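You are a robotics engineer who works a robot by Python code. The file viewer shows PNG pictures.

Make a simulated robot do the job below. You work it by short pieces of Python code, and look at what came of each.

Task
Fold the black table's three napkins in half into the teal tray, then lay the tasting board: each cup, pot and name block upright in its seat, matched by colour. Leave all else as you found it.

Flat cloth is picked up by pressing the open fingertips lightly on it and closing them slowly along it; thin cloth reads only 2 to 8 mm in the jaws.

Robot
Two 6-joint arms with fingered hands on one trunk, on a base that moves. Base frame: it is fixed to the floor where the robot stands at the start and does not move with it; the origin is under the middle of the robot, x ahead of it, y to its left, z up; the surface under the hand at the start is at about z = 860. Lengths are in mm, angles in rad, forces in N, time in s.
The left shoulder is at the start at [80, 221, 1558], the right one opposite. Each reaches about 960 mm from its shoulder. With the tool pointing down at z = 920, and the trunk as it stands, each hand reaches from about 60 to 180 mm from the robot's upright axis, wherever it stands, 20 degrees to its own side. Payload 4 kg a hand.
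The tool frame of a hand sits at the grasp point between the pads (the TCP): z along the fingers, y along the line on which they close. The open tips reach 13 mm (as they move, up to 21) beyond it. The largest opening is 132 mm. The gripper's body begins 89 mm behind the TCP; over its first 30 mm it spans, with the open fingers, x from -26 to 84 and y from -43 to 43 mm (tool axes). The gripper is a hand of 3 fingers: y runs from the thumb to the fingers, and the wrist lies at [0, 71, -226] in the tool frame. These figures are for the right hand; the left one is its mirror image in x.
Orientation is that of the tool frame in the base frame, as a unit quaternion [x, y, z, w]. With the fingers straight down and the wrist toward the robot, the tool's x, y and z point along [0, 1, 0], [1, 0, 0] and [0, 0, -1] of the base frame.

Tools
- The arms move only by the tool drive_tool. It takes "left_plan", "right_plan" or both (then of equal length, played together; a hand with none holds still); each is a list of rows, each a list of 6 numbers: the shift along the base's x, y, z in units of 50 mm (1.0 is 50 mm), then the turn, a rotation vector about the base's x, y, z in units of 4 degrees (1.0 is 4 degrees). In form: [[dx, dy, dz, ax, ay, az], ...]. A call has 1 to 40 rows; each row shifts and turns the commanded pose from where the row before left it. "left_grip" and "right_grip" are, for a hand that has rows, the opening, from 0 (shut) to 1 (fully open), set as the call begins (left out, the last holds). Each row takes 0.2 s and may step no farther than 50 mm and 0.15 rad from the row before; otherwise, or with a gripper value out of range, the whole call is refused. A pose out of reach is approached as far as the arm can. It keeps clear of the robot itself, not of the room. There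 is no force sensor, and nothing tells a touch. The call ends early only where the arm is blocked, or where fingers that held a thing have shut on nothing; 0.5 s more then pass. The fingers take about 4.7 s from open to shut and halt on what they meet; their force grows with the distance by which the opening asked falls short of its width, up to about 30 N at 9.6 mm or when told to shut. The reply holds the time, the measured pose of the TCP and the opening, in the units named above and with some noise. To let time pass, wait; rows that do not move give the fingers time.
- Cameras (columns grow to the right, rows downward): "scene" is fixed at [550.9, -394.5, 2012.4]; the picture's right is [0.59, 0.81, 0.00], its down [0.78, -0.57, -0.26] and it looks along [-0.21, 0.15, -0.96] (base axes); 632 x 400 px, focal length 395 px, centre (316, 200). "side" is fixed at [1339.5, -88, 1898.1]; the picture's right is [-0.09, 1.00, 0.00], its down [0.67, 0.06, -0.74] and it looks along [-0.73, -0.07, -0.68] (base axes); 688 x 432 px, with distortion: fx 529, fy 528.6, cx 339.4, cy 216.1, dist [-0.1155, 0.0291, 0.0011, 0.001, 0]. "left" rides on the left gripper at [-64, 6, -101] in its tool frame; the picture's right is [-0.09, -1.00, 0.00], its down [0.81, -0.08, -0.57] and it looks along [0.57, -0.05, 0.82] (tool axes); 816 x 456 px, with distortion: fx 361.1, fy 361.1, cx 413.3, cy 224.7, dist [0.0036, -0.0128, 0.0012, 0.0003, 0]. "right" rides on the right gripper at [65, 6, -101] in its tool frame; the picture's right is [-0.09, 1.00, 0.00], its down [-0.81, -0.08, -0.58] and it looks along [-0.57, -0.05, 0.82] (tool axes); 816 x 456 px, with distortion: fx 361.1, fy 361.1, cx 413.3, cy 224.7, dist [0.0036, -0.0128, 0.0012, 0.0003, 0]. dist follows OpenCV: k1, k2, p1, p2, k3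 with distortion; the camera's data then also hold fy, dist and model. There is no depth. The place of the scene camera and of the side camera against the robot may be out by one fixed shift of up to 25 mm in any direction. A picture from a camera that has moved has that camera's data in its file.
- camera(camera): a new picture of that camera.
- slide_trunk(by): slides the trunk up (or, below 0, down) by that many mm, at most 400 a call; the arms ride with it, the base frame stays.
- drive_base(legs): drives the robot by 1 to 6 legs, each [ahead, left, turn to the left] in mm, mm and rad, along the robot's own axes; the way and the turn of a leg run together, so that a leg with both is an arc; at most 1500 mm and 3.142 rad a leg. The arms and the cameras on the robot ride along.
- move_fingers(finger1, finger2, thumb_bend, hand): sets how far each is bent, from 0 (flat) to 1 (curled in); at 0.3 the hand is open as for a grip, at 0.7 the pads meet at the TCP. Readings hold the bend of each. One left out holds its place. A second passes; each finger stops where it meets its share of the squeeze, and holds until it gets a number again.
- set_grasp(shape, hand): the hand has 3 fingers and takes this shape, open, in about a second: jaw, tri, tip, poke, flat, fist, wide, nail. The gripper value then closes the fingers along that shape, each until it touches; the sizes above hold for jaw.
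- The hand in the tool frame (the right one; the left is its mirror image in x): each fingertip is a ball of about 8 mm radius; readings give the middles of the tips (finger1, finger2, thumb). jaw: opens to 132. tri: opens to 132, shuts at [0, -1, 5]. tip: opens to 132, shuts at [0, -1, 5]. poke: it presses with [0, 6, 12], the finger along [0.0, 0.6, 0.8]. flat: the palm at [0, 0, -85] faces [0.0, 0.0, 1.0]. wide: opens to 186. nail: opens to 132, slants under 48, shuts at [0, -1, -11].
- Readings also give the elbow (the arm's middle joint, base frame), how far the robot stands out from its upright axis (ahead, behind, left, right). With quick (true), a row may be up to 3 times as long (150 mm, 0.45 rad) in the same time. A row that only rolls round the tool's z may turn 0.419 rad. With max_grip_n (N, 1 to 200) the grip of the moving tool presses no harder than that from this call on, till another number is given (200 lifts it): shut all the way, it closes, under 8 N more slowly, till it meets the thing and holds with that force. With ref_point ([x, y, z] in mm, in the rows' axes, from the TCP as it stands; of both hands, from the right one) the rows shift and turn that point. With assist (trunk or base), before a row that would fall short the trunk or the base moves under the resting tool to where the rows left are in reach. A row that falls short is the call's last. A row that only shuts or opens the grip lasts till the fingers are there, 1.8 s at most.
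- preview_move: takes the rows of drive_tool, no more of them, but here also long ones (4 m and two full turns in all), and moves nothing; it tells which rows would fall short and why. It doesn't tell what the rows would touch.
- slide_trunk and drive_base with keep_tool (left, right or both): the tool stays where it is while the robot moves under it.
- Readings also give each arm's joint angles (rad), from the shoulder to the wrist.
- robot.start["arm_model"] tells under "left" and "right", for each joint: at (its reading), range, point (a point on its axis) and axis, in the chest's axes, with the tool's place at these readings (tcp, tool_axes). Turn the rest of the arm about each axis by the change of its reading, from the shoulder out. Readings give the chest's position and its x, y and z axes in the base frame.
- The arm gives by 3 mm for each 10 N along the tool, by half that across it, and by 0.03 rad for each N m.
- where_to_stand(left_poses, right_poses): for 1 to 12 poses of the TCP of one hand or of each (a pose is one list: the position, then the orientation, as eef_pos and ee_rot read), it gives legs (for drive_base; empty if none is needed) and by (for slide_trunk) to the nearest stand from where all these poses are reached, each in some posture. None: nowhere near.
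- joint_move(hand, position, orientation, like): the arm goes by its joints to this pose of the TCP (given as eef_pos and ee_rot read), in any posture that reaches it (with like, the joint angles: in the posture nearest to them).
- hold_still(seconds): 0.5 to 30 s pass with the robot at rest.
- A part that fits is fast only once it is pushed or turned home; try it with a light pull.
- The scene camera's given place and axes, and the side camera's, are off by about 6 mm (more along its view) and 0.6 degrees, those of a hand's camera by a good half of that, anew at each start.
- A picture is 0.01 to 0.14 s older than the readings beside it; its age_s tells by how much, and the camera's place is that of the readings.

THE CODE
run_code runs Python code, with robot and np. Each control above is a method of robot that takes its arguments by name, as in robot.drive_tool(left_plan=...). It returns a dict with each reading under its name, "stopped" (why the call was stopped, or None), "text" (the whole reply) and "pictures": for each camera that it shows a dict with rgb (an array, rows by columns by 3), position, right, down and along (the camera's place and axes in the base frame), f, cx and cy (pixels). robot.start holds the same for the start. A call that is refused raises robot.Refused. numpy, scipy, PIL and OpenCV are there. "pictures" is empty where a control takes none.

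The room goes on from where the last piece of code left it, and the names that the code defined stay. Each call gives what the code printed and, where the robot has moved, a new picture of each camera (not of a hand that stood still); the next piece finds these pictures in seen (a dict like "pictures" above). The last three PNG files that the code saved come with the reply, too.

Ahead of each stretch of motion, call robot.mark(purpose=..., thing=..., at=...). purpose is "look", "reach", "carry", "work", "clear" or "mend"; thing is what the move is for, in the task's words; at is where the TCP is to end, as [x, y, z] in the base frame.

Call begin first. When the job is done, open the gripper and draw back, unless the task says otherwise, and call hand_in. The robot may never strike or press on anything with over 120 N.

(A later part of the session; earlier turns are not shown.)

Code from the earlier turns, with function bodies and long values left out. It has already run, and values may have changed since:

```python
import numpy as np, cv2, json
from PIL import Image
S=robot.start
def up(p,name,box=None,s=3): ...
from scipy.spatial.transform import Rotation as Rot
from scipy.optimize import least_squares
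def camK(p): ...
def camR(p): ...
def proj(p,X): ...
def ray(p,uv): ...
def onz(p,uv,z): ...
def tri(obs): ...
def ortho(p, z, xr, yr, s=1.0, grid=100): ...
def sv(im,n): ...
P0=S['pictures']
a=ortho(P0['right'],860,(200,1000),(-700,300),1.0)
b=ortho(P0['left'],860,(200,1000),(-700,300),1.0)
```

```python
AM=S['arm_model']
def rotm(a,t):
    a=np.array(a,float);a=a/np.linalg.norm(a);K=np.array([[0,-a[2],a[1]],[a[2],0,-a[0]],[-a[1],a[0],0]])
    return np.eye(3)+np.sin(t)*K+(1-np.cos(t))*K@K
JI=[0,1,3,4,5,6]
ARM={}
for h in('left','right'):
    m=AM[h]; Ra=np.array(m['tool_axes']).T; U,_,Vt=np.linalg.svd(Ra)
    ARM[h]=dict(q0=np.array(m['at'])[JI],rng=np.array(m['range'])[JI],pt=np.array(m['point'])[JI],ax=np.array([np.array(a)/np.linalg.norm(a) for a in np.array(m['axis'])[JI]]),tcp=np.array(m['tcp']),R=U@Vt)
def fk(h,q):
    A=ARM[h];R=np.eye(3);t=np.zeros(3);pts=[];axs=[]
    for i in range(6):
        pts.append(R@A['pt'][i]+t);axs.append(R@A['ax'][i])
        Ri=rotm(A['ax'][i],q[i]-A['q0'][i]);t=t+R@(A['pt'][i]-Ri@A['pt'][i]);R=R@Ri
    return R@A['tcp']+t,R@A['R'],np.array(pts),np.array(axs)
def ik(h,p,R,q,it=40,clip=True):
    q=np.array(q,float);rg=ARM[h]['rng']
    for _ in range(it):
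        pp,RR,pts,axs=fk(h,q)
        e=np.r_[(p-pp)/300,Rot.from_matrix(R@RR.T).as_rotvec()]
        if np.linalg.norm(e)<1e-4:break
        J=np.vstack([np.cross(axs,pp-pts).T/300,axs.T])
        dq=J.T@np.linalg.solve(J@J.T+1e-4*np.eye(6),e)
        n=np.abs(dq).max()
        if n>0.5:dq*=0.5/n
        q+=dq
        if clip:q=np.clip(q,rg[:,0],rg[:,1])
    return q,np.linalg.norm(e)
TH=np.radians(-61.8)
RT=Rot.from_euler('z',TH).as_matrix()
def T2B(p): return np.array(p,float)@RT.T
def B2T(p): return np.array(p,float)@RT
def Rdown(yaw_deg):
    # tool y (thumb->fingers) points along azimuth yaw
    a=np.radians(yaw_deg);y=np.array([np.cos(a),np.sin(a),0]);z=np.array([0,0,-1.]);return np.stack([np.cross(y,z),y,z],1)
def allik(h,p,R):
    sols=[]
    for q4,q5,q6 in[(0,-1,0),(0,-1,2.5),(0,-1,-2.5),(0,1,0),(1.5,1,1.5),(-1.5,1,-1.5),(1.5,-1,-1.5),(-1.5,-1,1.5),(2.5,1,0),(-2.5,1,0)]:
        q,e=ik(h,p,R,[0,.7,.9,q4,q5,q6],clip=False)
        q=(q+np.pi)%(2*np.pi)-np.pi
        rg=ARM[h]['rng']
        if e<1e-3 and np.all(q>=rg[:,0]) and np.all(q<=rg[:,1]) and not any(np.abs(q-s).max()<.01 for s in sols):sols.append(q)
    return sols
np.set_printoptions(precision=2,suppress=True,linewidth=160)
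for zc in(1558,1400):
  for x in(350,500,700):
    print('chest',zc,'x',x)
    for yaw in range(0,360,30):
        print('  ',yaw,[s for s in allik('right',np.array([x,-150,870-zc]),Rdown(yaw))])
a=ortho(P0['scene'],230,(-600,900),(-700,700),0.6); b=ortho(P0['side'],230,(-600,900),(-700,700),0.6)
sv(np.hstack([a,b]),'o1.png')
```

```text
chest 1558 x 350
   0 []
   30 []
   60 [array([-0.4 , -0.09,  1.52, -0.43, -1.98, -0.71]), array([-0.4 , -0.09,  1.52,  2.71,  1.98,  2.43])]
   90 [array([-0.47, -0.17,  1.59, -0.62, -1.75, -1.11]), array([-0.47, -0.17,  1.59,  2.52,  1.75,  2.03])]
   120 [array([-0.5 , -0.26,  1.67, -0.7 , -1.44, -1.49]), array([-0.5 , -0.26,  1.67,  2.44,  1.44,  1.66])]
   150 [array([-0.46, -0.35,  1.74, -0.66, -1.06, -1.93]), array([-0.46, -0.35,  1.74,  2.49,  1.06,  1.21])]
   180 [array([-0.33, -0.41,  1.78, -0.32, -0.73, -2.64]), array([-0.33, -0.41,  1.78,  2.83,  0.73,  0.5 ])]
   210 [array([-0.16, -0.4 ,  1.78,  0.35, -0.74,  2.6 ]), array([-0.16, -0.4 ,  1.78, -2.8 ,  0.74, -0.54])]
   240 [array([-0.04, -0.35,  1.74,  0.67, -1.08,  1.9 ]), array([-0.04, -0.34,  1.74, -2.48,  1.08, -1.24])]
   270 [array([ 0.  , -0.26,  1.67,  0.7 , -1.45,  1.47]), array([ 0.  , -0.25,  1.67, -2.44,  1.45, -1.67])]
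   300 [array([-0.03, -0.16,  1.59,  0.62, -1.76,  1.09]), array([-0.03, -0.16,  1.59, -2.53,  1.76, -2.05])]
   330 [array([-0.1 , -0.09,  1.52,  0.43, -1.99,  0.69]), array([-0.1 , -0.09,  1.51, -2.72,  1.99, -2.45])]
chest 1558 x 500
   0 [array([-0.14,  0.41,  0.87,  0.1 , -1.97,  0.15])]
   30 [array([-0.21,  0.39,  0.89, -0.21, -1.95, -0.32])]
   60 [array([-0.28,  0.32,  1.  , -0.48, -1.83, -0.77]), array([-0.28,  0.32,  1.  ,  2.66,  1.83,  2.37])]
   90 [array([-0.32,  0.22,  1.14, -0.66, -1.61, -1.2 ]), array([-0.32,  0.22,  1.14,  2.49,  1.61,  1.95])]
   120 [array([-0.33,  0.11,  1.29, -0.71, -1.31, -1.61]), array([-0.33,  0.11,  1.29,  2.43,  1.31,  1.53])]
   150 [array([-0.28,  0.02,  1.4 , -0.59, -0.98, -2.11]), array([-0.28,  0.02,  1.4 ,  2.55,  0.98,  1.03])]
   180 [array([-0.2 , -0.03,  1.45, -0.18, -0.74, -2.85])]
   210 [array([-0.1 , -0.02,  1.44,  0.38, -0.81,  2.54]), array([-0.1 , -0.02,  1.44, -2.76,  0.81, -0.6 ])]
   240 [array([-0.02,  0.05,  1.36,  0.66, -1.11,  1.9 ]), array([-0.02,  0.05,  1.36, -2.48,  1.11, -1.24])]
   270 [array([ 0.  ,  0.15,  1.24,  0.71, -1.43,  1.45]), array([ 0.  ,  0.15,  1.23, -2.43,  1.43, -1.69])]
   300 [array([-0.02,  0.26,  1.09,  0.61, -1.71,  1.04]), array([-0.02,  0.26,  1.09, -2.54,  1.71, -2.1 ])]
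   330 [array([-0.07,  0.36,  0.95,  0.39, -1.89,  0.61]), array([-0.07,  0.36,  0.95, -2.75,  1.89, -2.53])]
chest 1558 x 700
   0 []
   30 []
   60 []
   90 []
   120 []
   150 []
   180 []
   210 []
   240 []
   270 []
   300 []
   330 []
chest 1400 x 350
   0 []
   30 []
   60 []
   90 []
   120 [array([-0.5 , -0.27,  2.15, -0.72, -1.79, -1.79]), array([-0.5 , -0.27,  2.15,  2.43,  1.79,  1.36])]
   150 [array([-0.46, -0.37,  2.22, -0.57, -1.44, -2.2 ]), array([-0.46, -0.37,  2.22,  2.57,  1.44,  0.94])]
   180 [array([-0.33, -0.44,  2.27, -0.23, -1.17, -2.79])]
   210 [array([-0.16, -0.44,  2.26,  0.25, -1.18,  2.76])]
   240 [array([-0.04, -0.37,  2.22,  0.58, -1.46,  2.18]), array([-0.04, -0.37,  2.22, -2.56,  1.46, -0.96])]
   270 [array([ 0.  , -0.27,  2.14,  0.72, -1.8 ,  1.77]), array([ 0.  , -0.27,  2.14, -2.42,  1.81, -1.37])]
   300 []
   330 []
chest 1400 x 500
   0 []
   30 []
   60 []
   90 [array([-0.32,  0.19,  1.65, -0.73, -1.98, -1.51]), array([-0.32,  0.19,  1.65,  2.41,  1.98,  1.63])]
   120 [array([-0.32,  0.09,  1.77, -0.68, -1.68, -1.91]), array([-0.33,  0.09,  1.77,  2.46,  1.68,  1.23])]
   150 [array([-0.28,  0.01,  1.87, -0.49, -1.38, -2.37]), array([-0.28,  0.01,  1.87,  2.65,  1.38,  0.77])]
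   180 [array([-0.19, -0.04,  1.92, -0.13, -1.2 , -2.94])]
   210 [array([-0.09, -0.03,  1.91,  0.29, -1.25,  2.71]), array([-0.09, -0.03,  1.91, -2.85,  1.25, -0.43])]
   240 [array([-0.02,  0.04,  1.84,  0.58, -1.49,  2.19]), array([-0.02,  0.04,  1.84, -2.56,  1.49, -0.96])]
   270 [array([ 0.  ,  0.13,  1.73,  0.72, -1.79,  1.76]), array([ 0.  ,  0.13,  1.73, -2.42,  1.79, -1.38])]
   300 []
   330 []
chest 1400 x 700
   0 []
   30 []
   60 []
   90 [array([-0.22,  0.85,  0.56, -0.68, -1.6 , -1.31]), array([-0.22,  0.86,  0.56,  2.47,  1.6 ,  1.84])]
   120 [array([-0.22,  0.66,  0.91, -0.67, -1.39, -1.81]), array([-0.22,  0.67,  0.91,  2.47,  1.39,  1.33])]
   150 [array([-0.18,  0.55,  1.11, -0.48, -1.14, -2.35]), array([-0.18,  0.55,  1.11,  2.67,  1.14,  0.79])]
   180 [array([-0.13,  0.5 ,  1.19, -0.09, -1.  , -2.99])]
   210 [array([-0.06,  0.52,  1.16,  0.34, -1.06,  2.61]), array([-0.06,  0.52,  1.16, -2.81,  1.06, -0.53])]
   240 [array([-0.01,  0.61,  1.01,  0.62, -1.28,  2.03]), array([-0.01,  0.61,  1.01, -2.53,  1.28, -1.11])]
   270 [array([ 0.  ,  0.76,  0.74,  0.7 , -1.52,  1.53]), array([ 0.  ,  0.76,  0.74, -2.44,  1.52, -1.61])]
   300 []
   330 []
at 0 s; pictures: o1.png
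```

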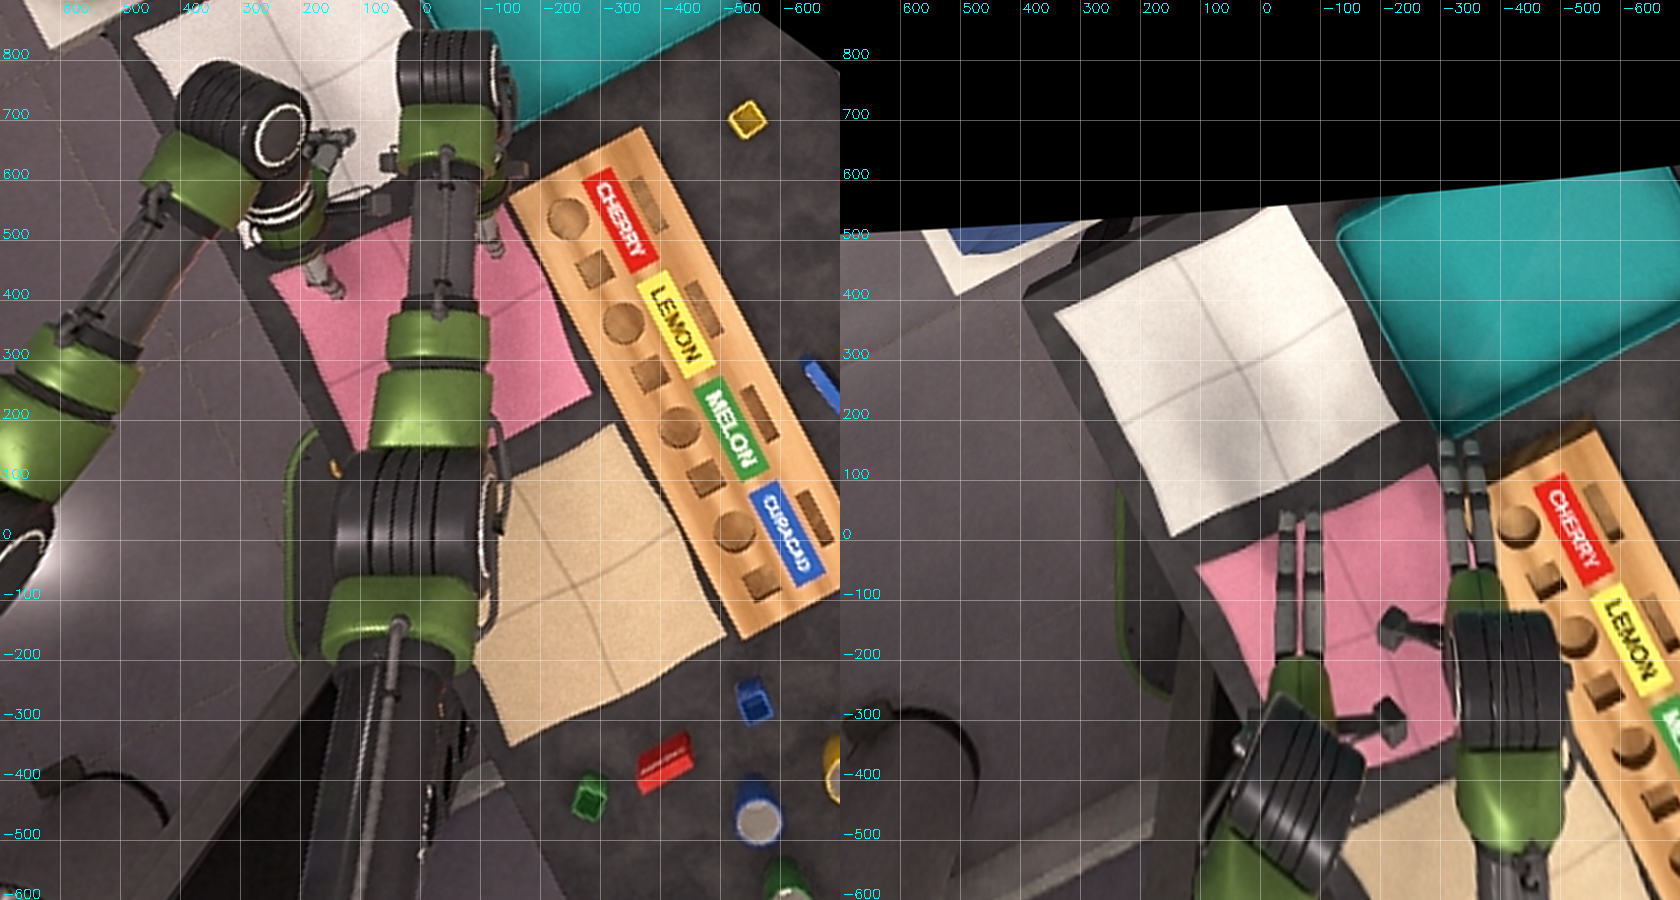

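```python
def crop(p,box,s,name=None,marks=None,step=20,gamma=1.0):
    x0,y0,x1,y1=[int(b) for b in box]
    rgb=np.ascontiguousarray(p['rgb']).astype(np.uint8)
    if gamma!=1: rgb=(255*(rgb/255.)**gamma).astype(np.uint8)
    M=np.array([[s,0,-x0*s],[0,s,-y0*s]],float)   # pixel centre u -> (u-x0)*s
    im=cv2.warpAffine(rgb,M,(int((x1-x0)*s),int((y1-y0)*s)),flags=cv2.INTER_CUBIC)
    if step:
        for u in range(int(np.ceil(x0/step))*step,x1,step):
            c=int((u-x0)*s);cv2.line(im,(c,0),(c,6),(0,255,255),1);cv2.putText(im,str(u),(c+2,16),0,.35,(0,255,255),1)
        for v in range(int(np.ceil(y0/step))*step,y1,step):
            c=int((v-y0)*s);cv2.line(im,(0,c),(6,c),(0,255,255),1);cv2.putText(im,str(v),(8,c+4),0,.35,(0,255,255),1)
    if marks is not None:
        for u,v in marks:
            if abs(u)<5000: cv2.circle(im,(int(round((u-x0)*s)),int(round((v-y0)*s))),1,(0,255,0),-1)
    if name: sv(im,name)
    return im
crop(P0['left'],(0,0,816,456),2,'a.png',step=50)
crop(P0['right'],(0,0,816,456),2,'b.png',step=50)
print([m for m in dir(robot) if not m.startswith('_')])
```

```text
['Refused', 'start']
at 0 s; pictures: a.png, b.png
```

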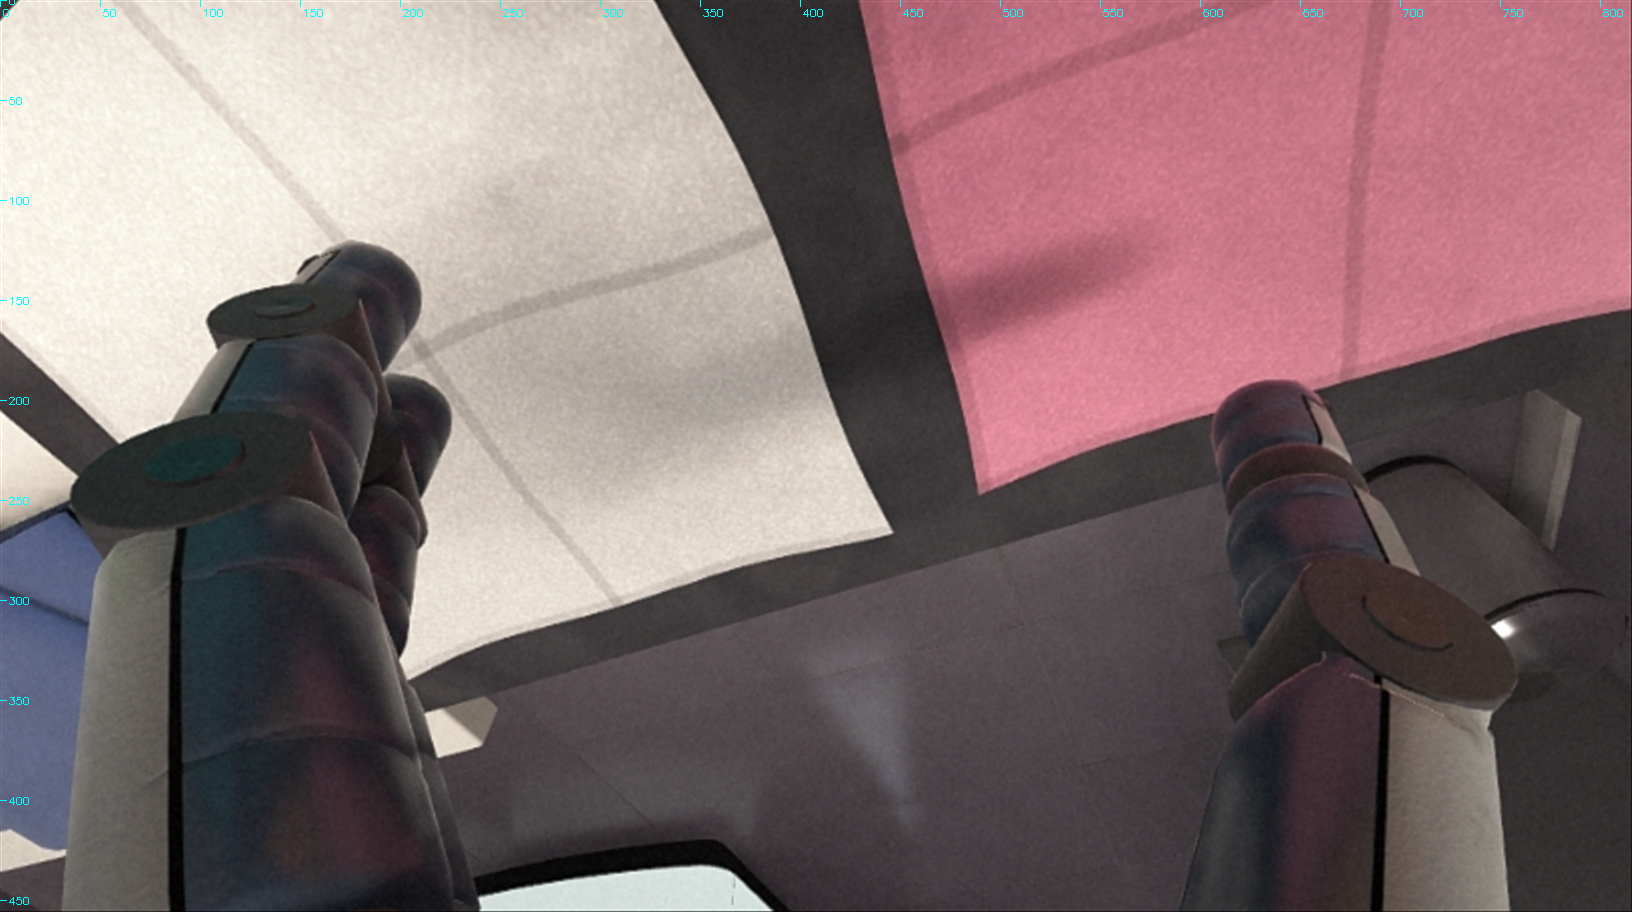

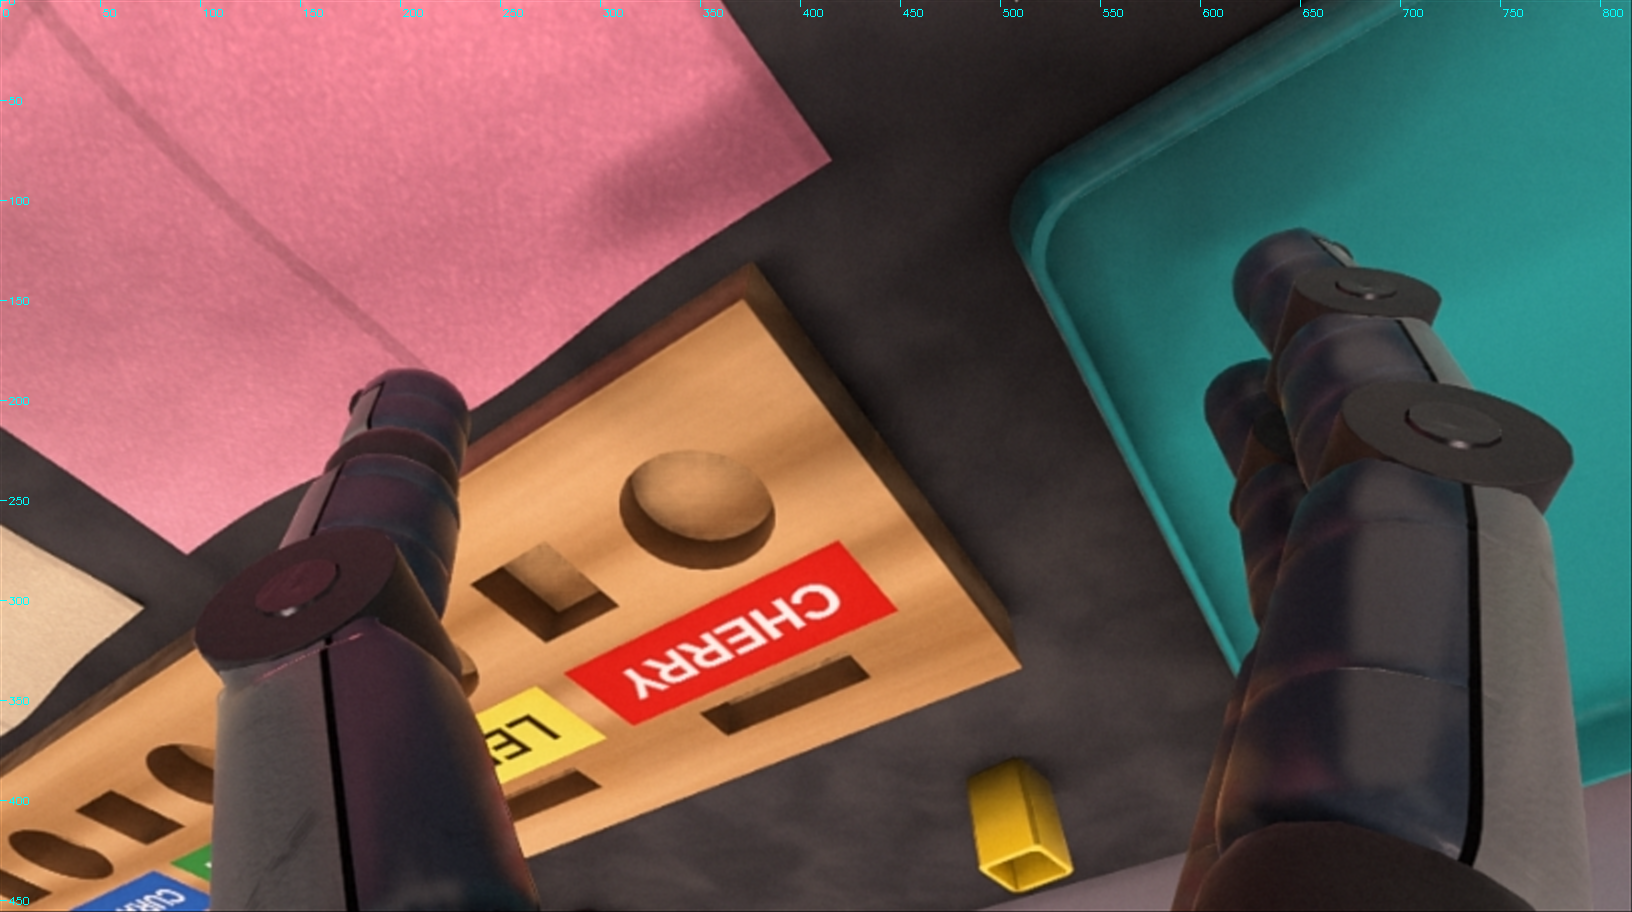

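```python
def corr(p,c):
    q=dict(p);R=camR(p);q['position']=p['position']+R.T@c[:3]
    R2=Rot.from_rotvec(c[3:6]).as_matrix()@R;q['right'],q['down'],q['along']=R2;return q
sc=lambda U,V:((U+.5)/3-.5,(V+.5)/3-.5)
sd=lambda U,V:(100+(U+.5)/4-.5,90+(V+.5)/4-.5)
hh=lambda U,V:(U/2,V/2)
O=[]
def add(cam,f,d):
    for n,uv in d.items():O.append((cam,P0[cam],n,np.array(f(*uv))))
add('scene',sc,dict(t_wFL=(1527,733),t_wBL=(1436,983),t_wFR=(1281,622),t_wC=(1343,803),t_pFL=(1243,610),t_pBR=(891,710),t_bFR=(751,378),t_bBR=(624,588),t_bBL=(853,699),t_bC=(786,540),b_FR=(608,596),b_BR=(523,738),b_BL=(1024,995),b_FL=(1092,832),b_cFR=(935,846),b_cFL=(1039,893),b_cBL=(1025,932),b_cBR=(915,884),t_TFR=(505,243),t_TBR=(136,798)))
add('side',sd,dict(t_wFL=(1553,1202),t_wFR=(1316,851),t_wBR=(915,987),t_wC=(1200,1087),t_pFL=(1277,812),t_pBL=(873,920),t_bFR=(938,295),t_bBR=(627,373),b_FR=(598,350),b_BR=(396,404),b_BL=(579,947),b_cFR=(649,742),b_cFL=(701,876),b_cBL=(646,891),b_cBR=(597,757),t_TBR=(80,271),t_TFL=(1617,1230)))
add('left',hh,dict(t_wFR=(893,533),t_pFL=(978,495),t_wC=(420,350)))
add('right',hh,dict(t_pBL=(832,160),t_pBR=(187,554),t_bBL=(144,608),b_FL=(744,299),b_BL=(1022,667),b_cFL=(838,540),b_cBL=(898,610),b_cBR=(634,725),b_cFR=(565,673)))
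CAMS=['scene','side','left','right']
def ba(O,zprior=(860,4)):
    names=sorted({o[2] for o in O});x0=[]
    for n in names:
        o=[o for o in O if o[2]==n][0];x0+=list(onz(o[1],o[3],860 if n[0]=='t' else 880)[0][:2])
    x0=np.r_[np.zeros(24),861,880,x0]
    def un(x): return {c:x[6*i:6*i+6] for i,c in enumerate(CAMS)},{n:np.r_[x[26+2*i:28+2*i],x[24] if n[0]=='t' else x[25]] for i,n in enumerate(names)}
    def f(x):
        C,Pt=un(x);r=[]
        for c,p,n,uv in O:r+=list((proj(corr(p,C[c]),Pt[n])[0]-uv)/0.5)
        for c in CAMS:r+=list(C[c]/(np.array([14,14,16,.01,.01,.01]) if c in CAMS[:2] else np.array([2.5,2.5,3.5,.005,.005,.005])))
        r.append((x[24]-zprior[0])/zprior[1]);return np.array(r)
    s=least_squares(f,x0,x_scale='jac');C,Pt=un(s.x);print('rms',np.sqrt(np.mean(s.fun[:2*len(O)]**2))*.5,'z',s.x[24:26]);return C,Pt
CAL,PT=ba(O)
for c in CAL:print(c,CAL[c][:3],np.degrees(CAL[c][3:]))
d=PT['t_TFL']-PT['t_TFR'];print('edge dir',np.degrees(np.arctan2(d[1],d[0])))
TH=np.arctan2(d[1],d[0])-np.pi/2;RT=Rot.from_euler('z',TH).as_matrix();print(np.degrees(TH))
for n in PT:print(n,B2T(PT[n]))
def C_(c,p): return corr(p,CAL[c])
def orthoT(p,z,xr,yr,s=1.0,grid=100):
    q=dict(p);q['position']=B2T(p['position'])
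    for k in('right','down','along'):q[k]=B2T(p[k])
    return ortho(q,z,xr,yr,s,grid)
sv(orthoT(C_('scene',P0['scene']),861,(100,900),(-500,800),1.4,50),'o1.png')
sv(orthoT(C_('side',P0['side']),861,(100,900),(-500,800),1.4,50),'o2.png')
```

```text
rms 0.35973185767924354 z [860.16 884.85]
scene [ 2.93  2.83 -6.54] [ 0.07 -0.68 -0.12]
side [ 7.1  13.33  0.27] [0.01 0.2  0.01]
left [-1.75  0.39  1.91] [ 0.06  0.12 -0.14]
right [-1.95  1.61  0.54] [-0.07 -0.18  0.11]
edge dir 27.808203169209143
-62.19179683079086
b_BL [629.07 406.93 884.85]
b_BR [ 628.42 -121.91  884.85]
b_FL [469.99 407.24 884.85]
b_FR [ 470.74 -121.71  884.85]
b_cBL [581.45 385.27 884.85]
b_cBR [582.16 273.75 884.85]
b_cFL [545.96 385.13 884.85]
b_cFR [546.53 274.07 884.85]
t_TBR [ 841.87 -434.54  860.16]
t_TFL [168.65 781.23 860.16]
t_TFR [ 168.65 -434.9   860.16]
t_bBL [453.67 139.71 860.16]
t_bBR [ 452.5  -119.52  860.16]
t_bC [335.71   3.11 860.16]
t_bFR [ 192.23 -116.25  860.16]
t_pBL [459.97 438.43 860.16]
t_pBR [447.4  179.95 860.16]
t_pFL [197.77 455.27 860.16]
t_wBL [452.77 753.08 860.16]
t_wBR [454.23 491.   860.16]
t_wC [333.41 614.9  860.16]
t_wFL [190.73 753.58 860.16]
t_wFR [191.72 492.98 860.16]
at 0 s; pictures: o1.png, o2.png
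```

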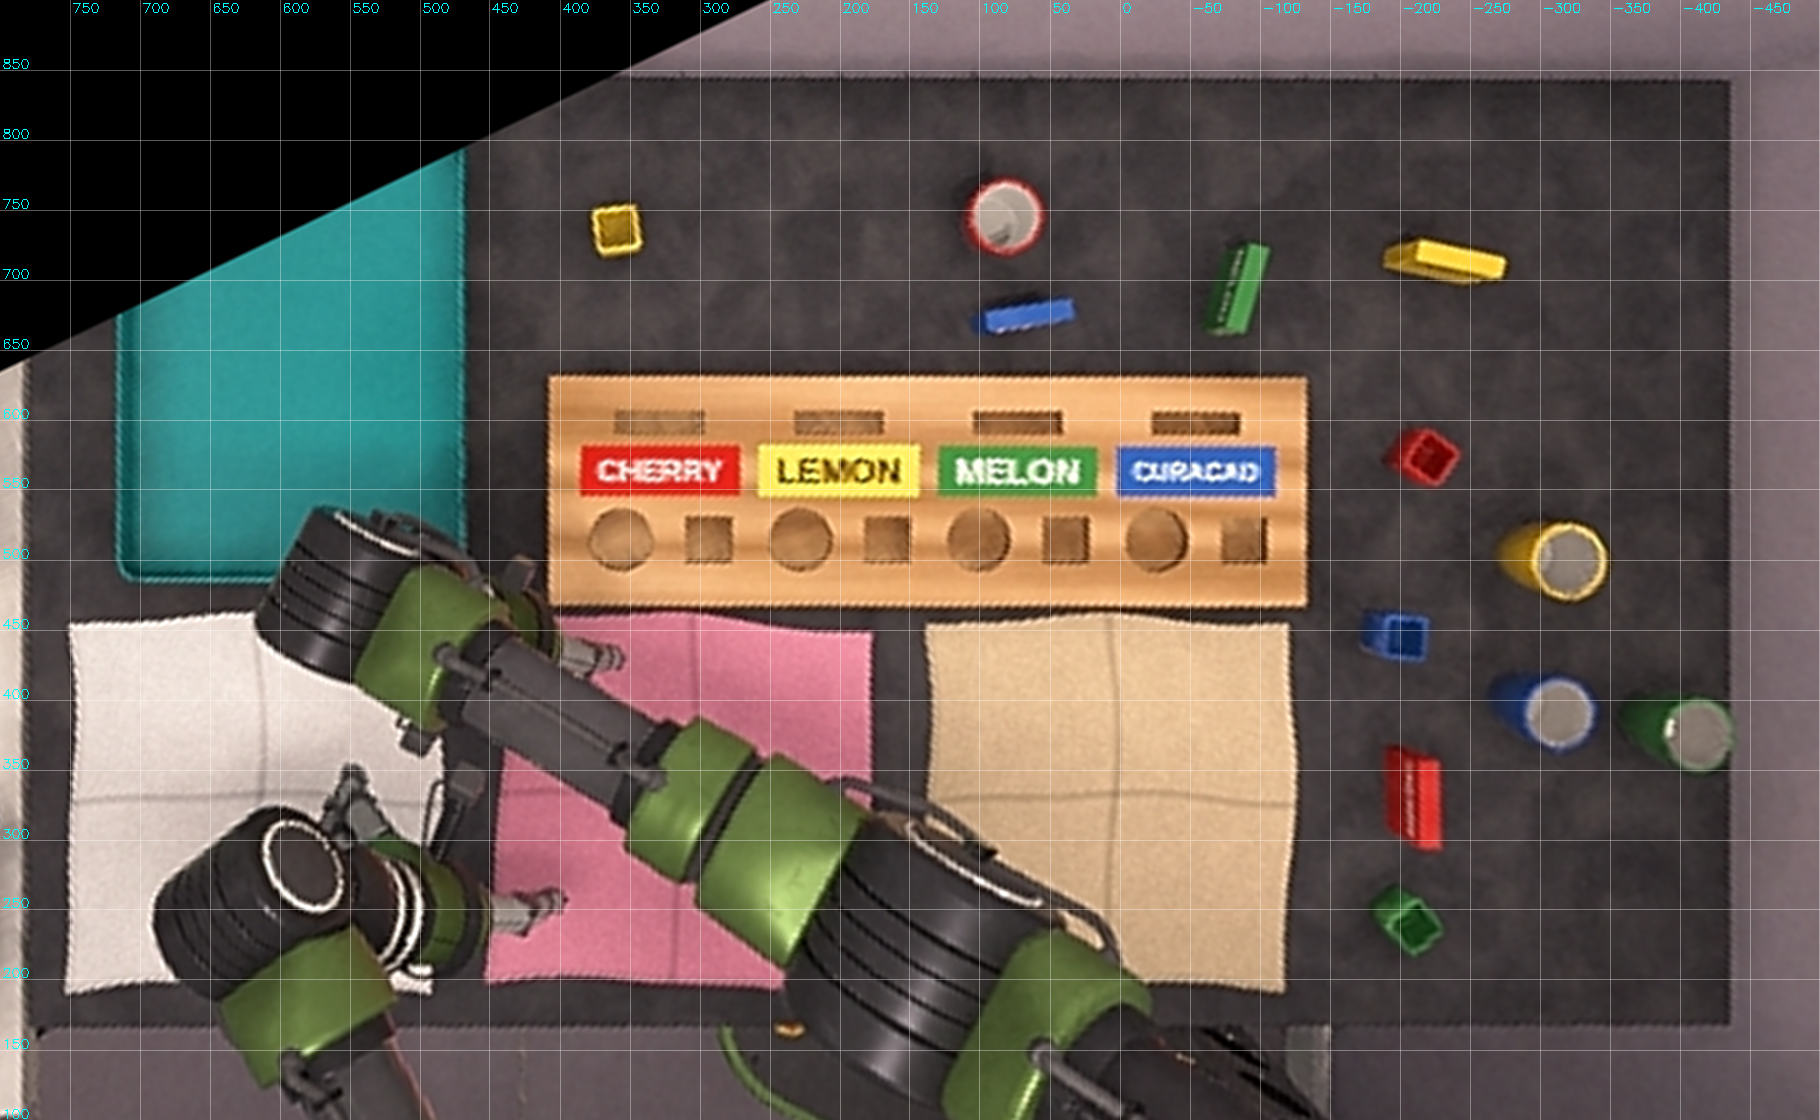

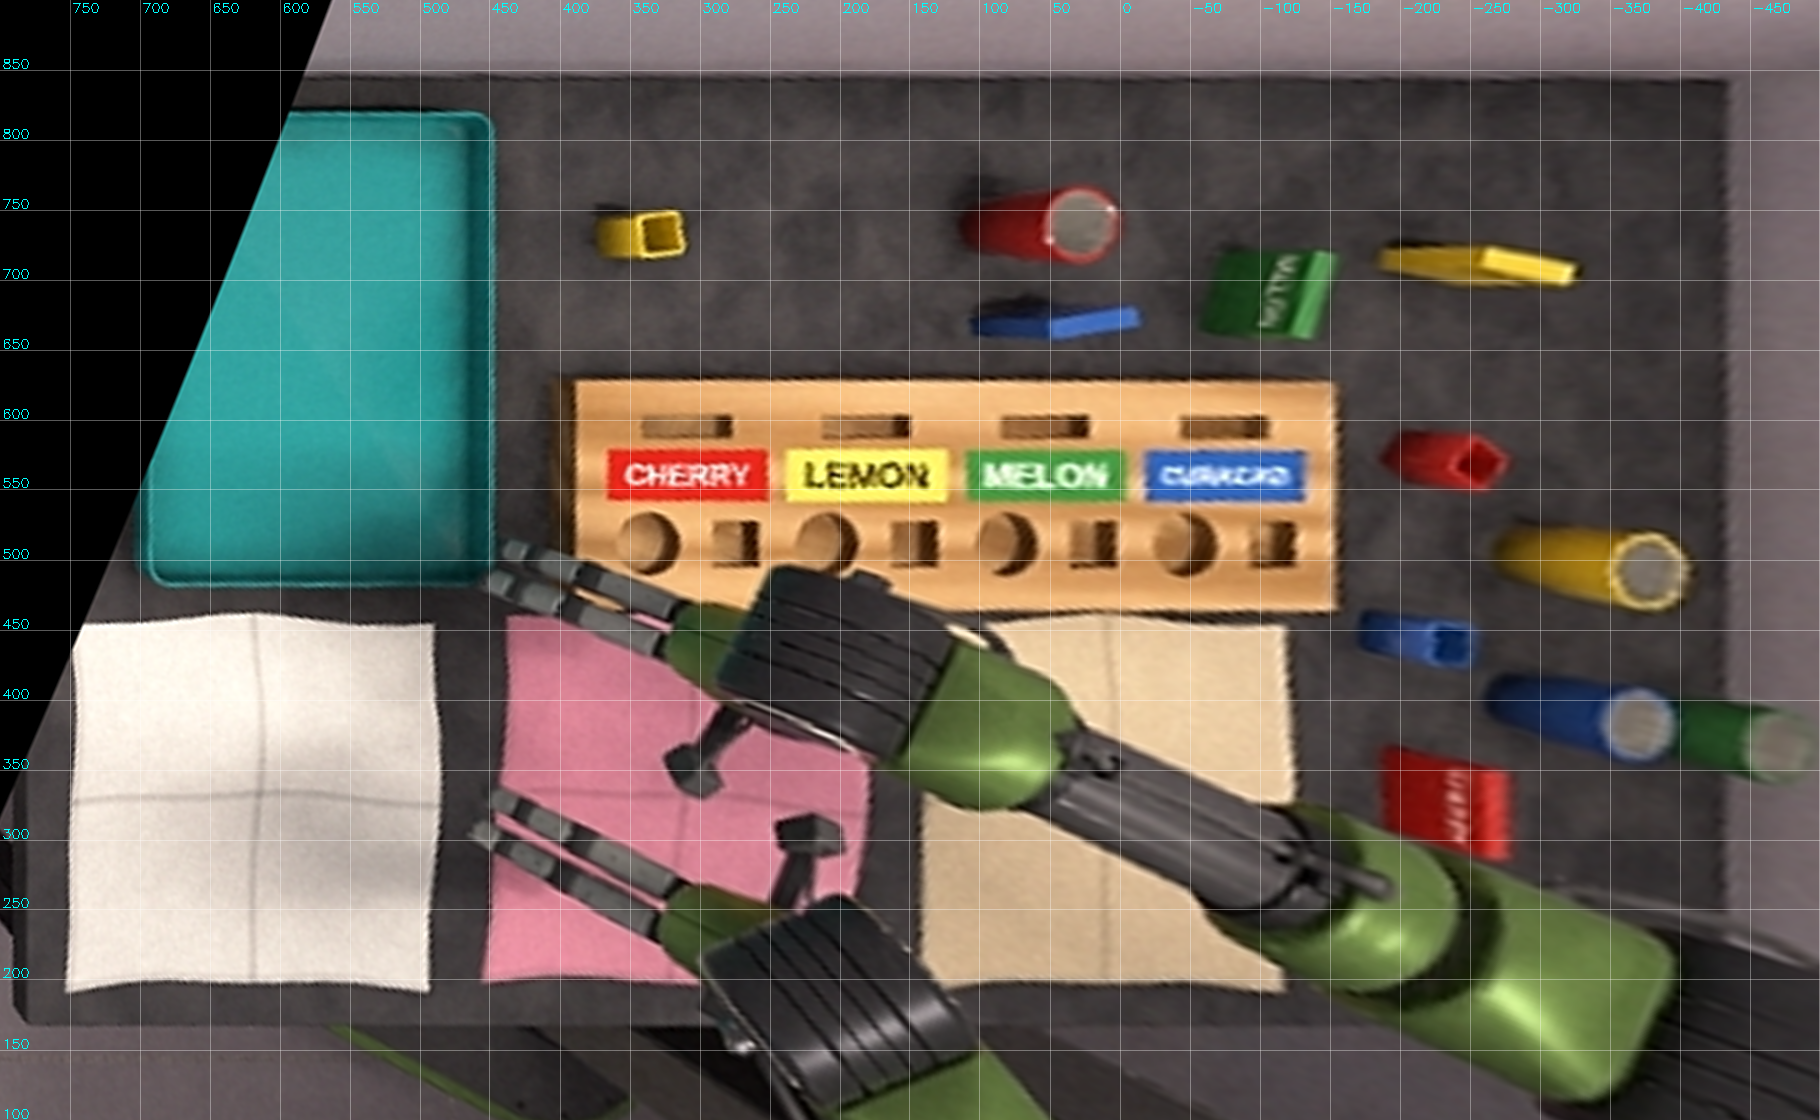

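```python
def Rz(d): return Rot.from_euler('z',d,degrees=True).as_matrix()
def Rx(d): return Rot.from_euler('x',d,degrees=True).as_matrix()
def Ry(d): return Rot.from_euler('y',d,degrees=True).as_matrix()
RCH=np.array(S['chest axes']).T
def toChest(st,p,R):
    # st = (X,Y,heading deg,chest z) in table axes
    Rc=Rz(st[2])@RCH; o=np.array([st[0],st[1],0])+Rz(st[2])@np.array([7.5,-1.4,0])+[0,0,st[3]]
    return Rc.T@(np.array(p,float)-o),Rc.T@R,Rc,o
def aik(h,p,R):
    # analytic-ish: wrist centre first, then wrist; branch q5<0
    A=ARM[h];w=p+R@(A['R'].T@(A['pt'][4]-A['tcp']))
    s=A['pt'][1]*[1,1,0]+[0,0,0.4];d=w-s
    l1,l2=377.0,344.3;D=np.linalg.norm(d)
    if D>l1+l2-0.5 or D<200:return None
    az=np.arctan2(d[1],d[0]);q1=az if h=='left' else -az
    g=np.pi-np.arccos((l1*l1+l2*l2-D*D)/(2*l1*l2))
    el=np.arctan2(-d[2],np.hypot(d[0],d[1]));b=np.arccos((l1*l1+D*D-l2*l2)/(2*l1*D))
    up_=el+b
    q=np.array([q1,0.677+(0.7895-up_),0.6505+(g-0.4392),0,-1,0])
    _,R0,_,ax=fk(h,q)
    l=-R@(A['R'].T@-A['ax'][5])
    # solve wrist
    f=ax[3];n=ax[4];l0=ax[5]
    def sang(a,b,k):
        a=a-k*(a@k);b=b-k*(b@k);return np.arctan2(k@np.cross(a,b),a@b)
    q[3]=sang(l0,l,f);q[4]=-1-(np.arccos(np.clip(-f@l,-1,1))-np.arccos(np.clip(-f@l0,-1,1)))
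    _,R1,_,ax=fk(h,q);q[5]=sang(R1[:,0],R[:,0],ax[5])
    return q
q=aik('right',np.array([500,-150,870-1558.]),Rdown(120));print(q,fk('right',q)[0])
q=aik('left',np.array([500,150,870-1558.]),Rdown(240));print(q,fk('left',q)[0])
def margin(h,q):
    if q is None:return -1
    rg=ARM[h]['rng'];m=np.minimum(q-rg[:,0],rg[:,1]-q);m[2]=min(q[2]-0.42,rg[2,1]-q[2])
    return min(m.min(),-q[4]-0.25)
def sol(h,st,p,R):
    pc,Rc_,_,_=toChest(st,p,R);return aik(h,pc,Rc_)
NAP={'w':(327,616),'p':(328,311),'b':(327,4)}
import itertools,time
def poses(n,yR,yL,dirn,tilt):
    c=NAP[n];out=[]
    for h,dx,yaw in(('right',90,yR),('left',-90,yL)):
        out.append((h,[c[0]+dx,c[1],880],Rdown(yaw)))
    return out
def place(yR,yL,dirn,tilt):
    out=[]
    for h,dx,yaw in(('right',90,yR),('left',-90,yL)):
        out.append((h,[652+dx,592-dirn*90,1000],Rdown(yaw)))
        out.append((h,[652+dx,592+dirn*65,885],Rx(-dirn*tilt)@Rdown(yaw)))
    return out
t0=time.time()
from scipy.optimize import minimize
def best(ps,x0s,fix=None):
    def f(x):
        st=[x[0]*100,x[1]*100,x[2]*10,x[3]*100]
        return -min(margin(h,sol(h,st,p,R)) for h,p,R in ps)+max(0,st[0]-60)*.01+max(0,st[3]-1585)*.01+max(0,1280-st[3])*.01
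    r=min((minimize(f,np.array(x0)/[100,100,10,100],method='Nelder-Mead',options=dict(maxfev=150,initial_simplex=np.array(x0)/[100,100,10,100]+np.vstack([np.zeros(4),np.eye(4)]))) for x0 in x0s),key=lambda r:r.fun)
    return r.x*[100,100,10,100],-r.fun
for yR,yL in((90,90),(-90,-90),(-90,90)):
  for dirn in(-1,1):
    for ns in('wp','wpb'):
        ps=sum([poses(n,yR,yL,dirn,25) for n in ns],[])+place(yR,yL,dirn,25)
        print(yR,yL,dirn,ns,*best(ps,[(0,300,30,1400)]),round(time.time()-t0))
```

```text
[-0.32  0.11  1.29 -0.71 -0.69 -1.63] [ 600.53  -69.41 -654.55]
[-0.33  0.11  1.29 -0.71 -0.68 -1.62] [ 601.21   66.58 -654.  ]
90 90 -1 wp [   0.  300.   30. 1400.] -1.0 0
90 90 -1 wpb [   0.  300.   30. 1400.] -1.0 0
90 90 1 wp [   0.  300.   30. 1400.] -1.0 1
90 90 1 wpb [   0.  300.   30. 1400.] -1.0 1
-90 -90 -1 wp [  59.72  310.01   31.4  1494.57] -0.4229419228052256 1
-90 -90 -1 wpb [   0.  300.   30. 1400.] -1.0 1
-90 -90 1 wp [   0.  300.   30. 1400.] -1.0 1
-90 -90 1 wpb [   0.  300.   30. 1400.] -1.0 2
-90 90 -1 wp [  59.16  445.31   28.03 1559.6 ] 0.027401170186437063 2
-90 90 -1 wpb [  59.63  322.7    36.68 1558.62] -0.29022982865336866 2
-90 90 1 wp [   0.  300.   30. 1400.] -1.0 3
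-90 90 1 wpb [   0.  300.   30. 1400.] -1.0 3
at 0 s; pictures: none, as the robot has not moved
```

```python
def sang(a,b,k):
    a=a-k*(a@k);b=b-k*(b@k);return np.arctan2(k@np.cross(a,b),a@b)
def aik(h,p,R,soft=False):
    A=ARM[h];w=p+R@(A['R'].T@(A['pt'][4]-A['tcp']))
    s=A['pt'][1]*[1,1,0]+[0,0,0.4];d=w-s
    l1,l2=377.0,344.3;D=np.linalg.norm(d)
    if D>l1+l2-0.5 or D<200:
        return np.array([0,0,-abs(D-l1-l2)/200,0,-1,0])
    az=np.arctan2(d[1],d[0]);q1=az if h=='left' else -az
    g=np.pi-np.arccos((l1*l1+l2*l2-D*D)/(2*l1*l2))
    el=np.arctan2(-d[2],np.hypot(d[0],d[1]));b=np.arccos((l1*l1+D*D-l2*l2)/(2*l1*D))
    q=np.array([q1,0.677+(0.7895-el-b),0.6505+(g-0.4392),0,-1,0])
    _,R0,_,ax=fk(h,q)
    l=R@(A['R'].T@A['ax'][5]);f=ax[3];l0=ax[5]
    q[3]=sang(l0,l,f);q[4]=-np.arccos(np.clip(f@l,-1,1))
    _,R1,_,ax=fk(h,q);q[5]=sang(R1[:,0],R[:,0],ax[5])
    return q
q=aik('right',np.array([500,-150,870-1558.]),Rdown(120));print(q,fk('right',q)[0])
q=aik('left',np.array([500,150,870-1558.]),Rdown(240));print(q,fk('left',q)[0])
t0=time.time()
for yR,yL in((90,90),(-90,-90),(-90,90),(90,-90)):
  for dirn in(-1,1):
    for ns in('','wp','wpb'):
        ps=sum([poses(n,yR,yL,dirn,25) for n in ns],[])+place(yR,yL,dirn,25)
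        print(yR,yL,dirn,ns,*best(ps,[(0,300,30,1400),(0,500,0,1400),(0,150,50,1400)]),round(time.time()-t0))
```

```text
[-0.32  0.11  1.29 -0.71 -1.31 -1.62] [ 499.97 -151.02 -687.82]
[-0.33  0.11  1.29 -0.71 -1.32 -1.61] [ 499.97  150.13 -687.99]
90 90 -1  [  40.58  669.82    3.8  1446.89] 0.15077266751238344 0
90 90 -1 wp [  59.24  810.38   -9.21 1426.2 ] 0.016751671056415507 1
90 90 -1 wpb [  59.57  393.9    42.5  1505.1 ] -0.22654144977298074 2
90 90 1  [  59.95  901.13   -2.09 1381.54] 0.25447198008847205 3
90 90 1 wp [  58.9   702.65   30.81 1499.82] 0.040238558963179294 4
90 90 1 wpb [  59.91  459.7    49.57 1419.69] -0.46534601230533035 5
-90 -90 -1  [  60.    171.92   53.95 1325.76] 0.4195565895474914 5
-90 -90 -1 wp [  59.99  132.8    55.94 1384.45] -0.02773167263602261 6
-90 -90 -1 wpb [  60.    252.49   39.27 1474.35] -0.18329412000671824 7
-90 -90 1  [ -13.98  411.95   42.54 1360.07] 0.1527111045378886 8
-90 -90 1 wp [  30.19  508.26   34.45 1498.58] -0.005230199414094749 9
-90 -90 1 wpb [  58.54  306.06   51.98 1430.1 ] -0.4372768870518618 10
-90 90 -1  [  57.74  282.73   45.34 1483.65] 0.21401934809574413 10
-90 90 -1 wp [  60.    501.46   21.08 1518.39] 0.22905452060002934 11
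-90 90 -1 wpb [  60.01  343.5    34.65 1561.3 ] -0.03245578134150346 12
-90 90 1  [  59.99  499.15   31.74 1484.53] 0.27131084086859647 13
-90 90 1 wp [  59.25  417.97   36.71 1443.72] 0.17432857318045558 14
-90 90 1 wpb [  59.95  422.99   34.4  1463.21] -0.3300283926605885 15
90 -90 -1  [  42.45  436.02   29.41 1384.11] -0.005546040135746666 15
90 -90 -1 wp [  60.02  536.21   13.26 1425.52] -0.3571753073275977 16
90 -90 -1 wpb [  56.68  308.43   48.24 1434.94] -0.49459093375147434 17
90 -90 1  [  15.4   691.68   13.29 1304.18] -0.0804117011777824 18
90 -90 1 wp [  60.03  513.13   50.07 1459.44] -0.317482728492983 18
90 -90 1 wpb [  59.88  353.45   64.6  1404.58] -0.5327472916152547 19
at 0 s; pictures: none, as the robot has not moved
```

```python
def legclear(st):
    m=1e9
    for L in((190,712),(190,-368)):
        r=Rz(-st[2])[:2,:2]@(np.array(L)-st[:2]);d=np.maximum(np.maximum(np.array([-300,-245])-r,r-np.array([205,245])),0);m=min(m,np.linalg.norm(d))
    return m
def place(dirn,tilt):
    out=[]
    for h,dx,yaw in(('right',92,-90),('left',-92,90)):
        out.append((h,[645+dx,592-dirn*100,1040],Rdown(yaw)))
        out.append((h,[645+dx,592+dirn*50,885],Rx(-dirn*tilt)@Rdown(yaw)))
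    return out
def pick(n):
    c=NAP[n];return [(h,[c[0]+dx,c[1],z],Rdown(yaw)) for h,dx,yaw in(('right',92,-90),('left',-92,90)) for z in(880,1030)]
def best(ps,x0s,xmax=110):
    def f(x):
        st=x*[100,100,10,100]
        return -min(margin(h,sol(h,st,p,R)) for h,p,R in ps)+max(0,st[0]-xmax)*.01+max(0,st[3]-1585)*.01+max(0,1280-st[3])*.01+max(0,70-legclear(st))*.01
    r=min((minimize(f,np.array(x0)/[100,100,10,100],method='Nelder-Mead',options=dict(maxfev=300,initial_simplex=np.array(x0)/[100,100,10,100]+np.vstack([np.zeros(4),np.eye(4)*.6]))) for x0 in x0s),key=lambda r:r.fun)
    return r.x*[100,100,10,100],-r.fun
for dirn in(-1,1):
  for tilt in(15,25):
    ps=pick('w')+pick('p')+place(dirn,tilt)
    st,m=best(ps,[(50,400,30,1480),(0,450,20,1500),(50,350,45,1450)]);print(dirn,tilt,st,m,legclear(st))
    if tilt==25:
        for h,p,R in ps:print('   ',h,p,sol(h,st,p,R))
```

```text
-1 15 [  39.35  424.56   30.27 1554.12] 0.12755924400058705 70.00012531444298
-1 25 [  41.92  423.89   30.89 1543.34] 0.09937488392396654 70.00036397634312
    right [419, 616, 880] [-0.41 -0.12  1.63  0.48 -0.96  2.35]
    right [419, 616, 1030] [-0.41 -0.11  2.05  0.39 -1.36  2.55]
    left [235, 616, 880] [-0.41 -0.36  1.83  0.69 -1.57  1.4 ]
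    left [235, 616, 1030] [-0.41 -0.36  2.27  0.74 -1.91  1.69]
    right [420, 311, 880] [ 0.72 -0.47  1.9   0.68 -1.58  1.34]
    right [420, 311, 1030] [ 0.72 -0.48  2.35  0.73 -1.91  1.63]
    left [236, 311, 880] [-1.39 -0.04  1.54  0.53 -1.    2.25]
    left [236, 311, 1030] [-1.39 -0.02  1.96  0.44 -1.39  2.47]
    right [737, 692, 1040] [-0.05  0.71  0.92  0.6  -1.25  2.08]
    right [737, 542, 885] [ 0.33  0.57  0.54  1.25 -1.21  1.21]
    left [553, 692, 1040] [-0.35  0.53  1.23  0.71 -1.84  1.55]
    left [553, 542, 885] [-0.79  0.68  0.52  0.28 -1.15  1.72]
1 15 [  61.32  418.14   35.36 1523.3 ] 0.025607972784907843 69.99808270361376
1 25 [  62.81  417.41   35.63 1490.23] -0.05611379130448224 70.00011631650932
    right [419, 616, 880] [-0.39 -0.2   1.86  0.4  -1.07  2.5 ]
    right [419, 616, 1030] [-0.39 -0.12  2.23  0.35 -1.49  2.67]
    left [235, 616, 880] [-0.44 -0.38  2.    0.69 -1.72  1.46]
    left [235, 616, 1030] [-0.44 -0.31  2.39  0.8  -2.06  1.79]
    right [420, 311, 880] [ 0.89 -0.58  2.11  0.68 -1.72  1.34]
    right [420, 311, 1030] [ 0.89 -0.54  2.53  0.78 -2.06  1.66]
    left [236, 311, 880] [-1.46 -0.08  1.74  0.49 -1.15  2.32]
    left [236, 311, 1030] [-1.46 -0.    2.1   0.44 -1.54  2.53]
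    right [737, 492, 1040] [ 0.35  0.37  1.64  0.68 -1.74  2.06]
    right [737, 642, 885] [-0.06  0.85  0.37  0.23 -1.07  2.15]
    left [553, 492, 1040] [-0.77  0.53  1.38  0.7  -1.74  1.9 ]
    left [553, 642, 885] [-0.35  0.73  0.41  1.06 -1.62  1.07]
at 0 s; pictures: none, as the robot has not moved
```

```python
from scipy.spatial.transform import Slerp
LAST=dict(S); CMD={}; LOG=[]; PICS=[]
def meas(h,r=None):
    r=r or LAST; return B2T(r[h+'_eef_pos']),RT.T@Rot.from_quat(r[h+'_ee_rot']).as_matrix()
def stand(r=None):
    r=r or LAST;b=r['robot x, y, heading'];p=B2T([b[0],b[1],0]);return np.array([p[0],p[1],np.degrees(b[2]-TH),r['chest position'][2]])
def sync(hs=('left','right')):
    for h in hs:CMD[h]=meas(h)
sync()
def yawof(R): return np.degrees(np.arctan2(R[1,1],R[0,1]))
def report(r):
    for h in('left','right'):
        if h+'_eef_pos' in r:
            p,R=meas(h,r);print(f"  {h}: {p} yaw {yawof(R):.1f} z-axis {R[:,2]} w {r[h+'_width']} off-cmd {p-CMD[h][0]}")
    print('  t',r.get('time'),'stopped',r.get('stopped'),'stand',stand())
def took(r):
    LAST.update({k:v for k,v in r.items() if k!='pictures'});LOG.append({k:v for k,v in r.items() if k!='pictures'})
    for c,p in (r.get('pictures') or {}).items():PICS.append((c,p,dict(LOG[-1])))
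    return r
def plan(keys,smooth=1,w=0.13,start=None):
    # keys: list of (dict hand->(p,R), mm per row); table axes
    hs=sorted({h for k,_ in keys for h in k});cur={h:(start or CMD)[h] for h in hs};seq={h:[cur[h]] for h in hs}
    for k,v in keys:
        tg={h:(np.array(k[h][0],float),k[h][1]) if h in k else cur[h] for h in hs}
        n=int(-v) if v<0 else max(1,int(np.ceil(max(max(np.linalg.norm(tg[h][0]-cur[h][0])/v,Rot.from_matrix(tg[h][1]@cur[h][1].T).magnitude()/w) for h in hs)-1e-6)))
        for h in hs:
            rv=Rot.from_matrix(tg[h][1]@cur[h][1].T).as_rotvec()
            for i in range(1,n+1):seq[h].append((cur[h][0]+(tg[h][0]-cur[h][0])*i/n,Rot.from_rotvec(rv*i/n).as_matrix()@cur[h][1]))
        cur=tg
    for _ in range(smooth):
        for h in hs:
            s=[seq[h][0]]*2+seq[h]+[seq[h][-1]]*2
            seq[h]=[((s[i][0]+2*s[i+1][0]+s[i+2][0])/4,Rot.from_matrix([s[i][1],s[i+1][1],s[i+2][1]]).mean([1,2,1]).as_matrix()) for i in range(len(s)-2)]
    return seq
def rows(seq):
    return {h+'_plan':[[float(x) for x in np.r_[T2B(b[0]-a[0])/50,np.degrees(T2B(Rot.from_matrix(b[1]@a[1].T).as_rotvec()))/4]] for a,b in zip(s[:-1],s[1:])] for h,s in seq.items()}
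def check(seq,st=None,pv=True):
    st_=stand() if st is None else st
    for h,s in seq.items():
        qs=np.array([sol(h,st_,p,R) for p,R in s]);print(' ',h,len(s)-1,'rows; q min',qs.min(0),'max',qs.max(0),'maxstep',np.abs(np.diff(qs,axis=0)).max().round(2))
    if pv and st is None:print(robot.preview_move(**rows(seq))['text'][:900])
def go(seq,quiet=False,**kw):
    r=took(robot.drive_tool(**rows(seq),**kw))
    for h,s in seq.items():CMD[h]=s[-1]
    if not quiet or r['stopped']:report(r)
    if r['stopped']: print(r['text'][:600])
    return r
def mark(purpose,thing,p): robot.mark(purpose=purpose,thing=thing,at=[round(float(x),1) for x in T2B(p)])
def rel(stA,stB,p,R):
    # pose that, held fixed on the robot at stand A, becomes (p,R) at stand B
    D=Rz(stA[2]-stB[2]);return D@(np.array(p,float)-[stB[0],stB[1],0])+[stA[0],stA[1],0],D@R
ST_B=np.array([45,200,31,1558.]);ST_T=np.array([45,420,31,1558.])
st0=stand();print(st0)
tR=rel(st0,ST_B,[419,4,990],Rdown(-90));tL=rel(st0,ST_B,[235,4,990],Rdown(90))
print(tR[0],yawof(tR[1]),tL[0],yawof(tL[1]))
def mid(h,t,fp,fr,dz=0):
    p,R=CMD[h];return p+(t[0]-p)*fp+[0,0,dz],Rot.from_rotvec(Rot.from_matrix(t[1]@R.T).as_rotvec()*fr).as_matrix()@R
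seq=plan([({'right':mid('right',tR,.12,.4),'left':mid('left',tL,.2,.5)},45),({'right':tR,'left':tL},45)])
check(seq)
for h,p,R in pick('b'):print(h,sol(h,ST_B,p,R))
```

```text
[  -1.02   -1.72   62.19 1558.1 ]
[420.42  24.31 990.  ] -58.80820316920915 [263.02 -70.99 990.  ] 121.19179683079088
  left 19 rows; q min [-1.53  0.08  0.4   0.32 -1.99  0.49] max [-0.49  0.87  1.68  0.71 -1.17  2.51] maxstep 0.14
  right 19 rows; q min [ 0.   -0.42  0.59 -0.   -2.07 -0.  ] max [ 1.1   0.71  2.15  0.68 -1.99  1.29] maxstep 0.16
right hand would fall short: row 2, 3, 4, 5, 6, 7, 8, 9, 10, 11, 12, 13, 14, 15, 16, 17, 18, 19 (row 2: joint 5 at its end (1 is at the shoulder); short by 6.0 mm and 0.087 rad; no clear posture reaches the last pose from here; it does with the base -100.0 mm ahead and 0.0 to the left; it does with the tool turned by [-0.14, -0.227, 0.0] rad about the base axes; with assist the robot looks for a place from which the rows are in reach)
left fingertips at the last pose, as now bent (base frame): [[106.0, -207.0, 986.0], [85.0, -195.0, 986.0], [19.0, -329.0, 987.0]]
right fingertips at the last pose, as now bent (base frame): [[188.0, -429.0, 987.0], [167.0, -417.0, 987.0], [254.0, -296.0, 987.0]]
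right [ 1.1  -0.39  1.8   0.59 -1.79  1.03]
right [ 1.1  -0.41  2.26  0.7  -2.14  1.31]
left [-1.53  0.15  1.27  0.48 -0.87  2.35]
left [-1.53  0.13  1.73  0.38 -1.28  2.56]
at 0 s; pictures: scene, side
```

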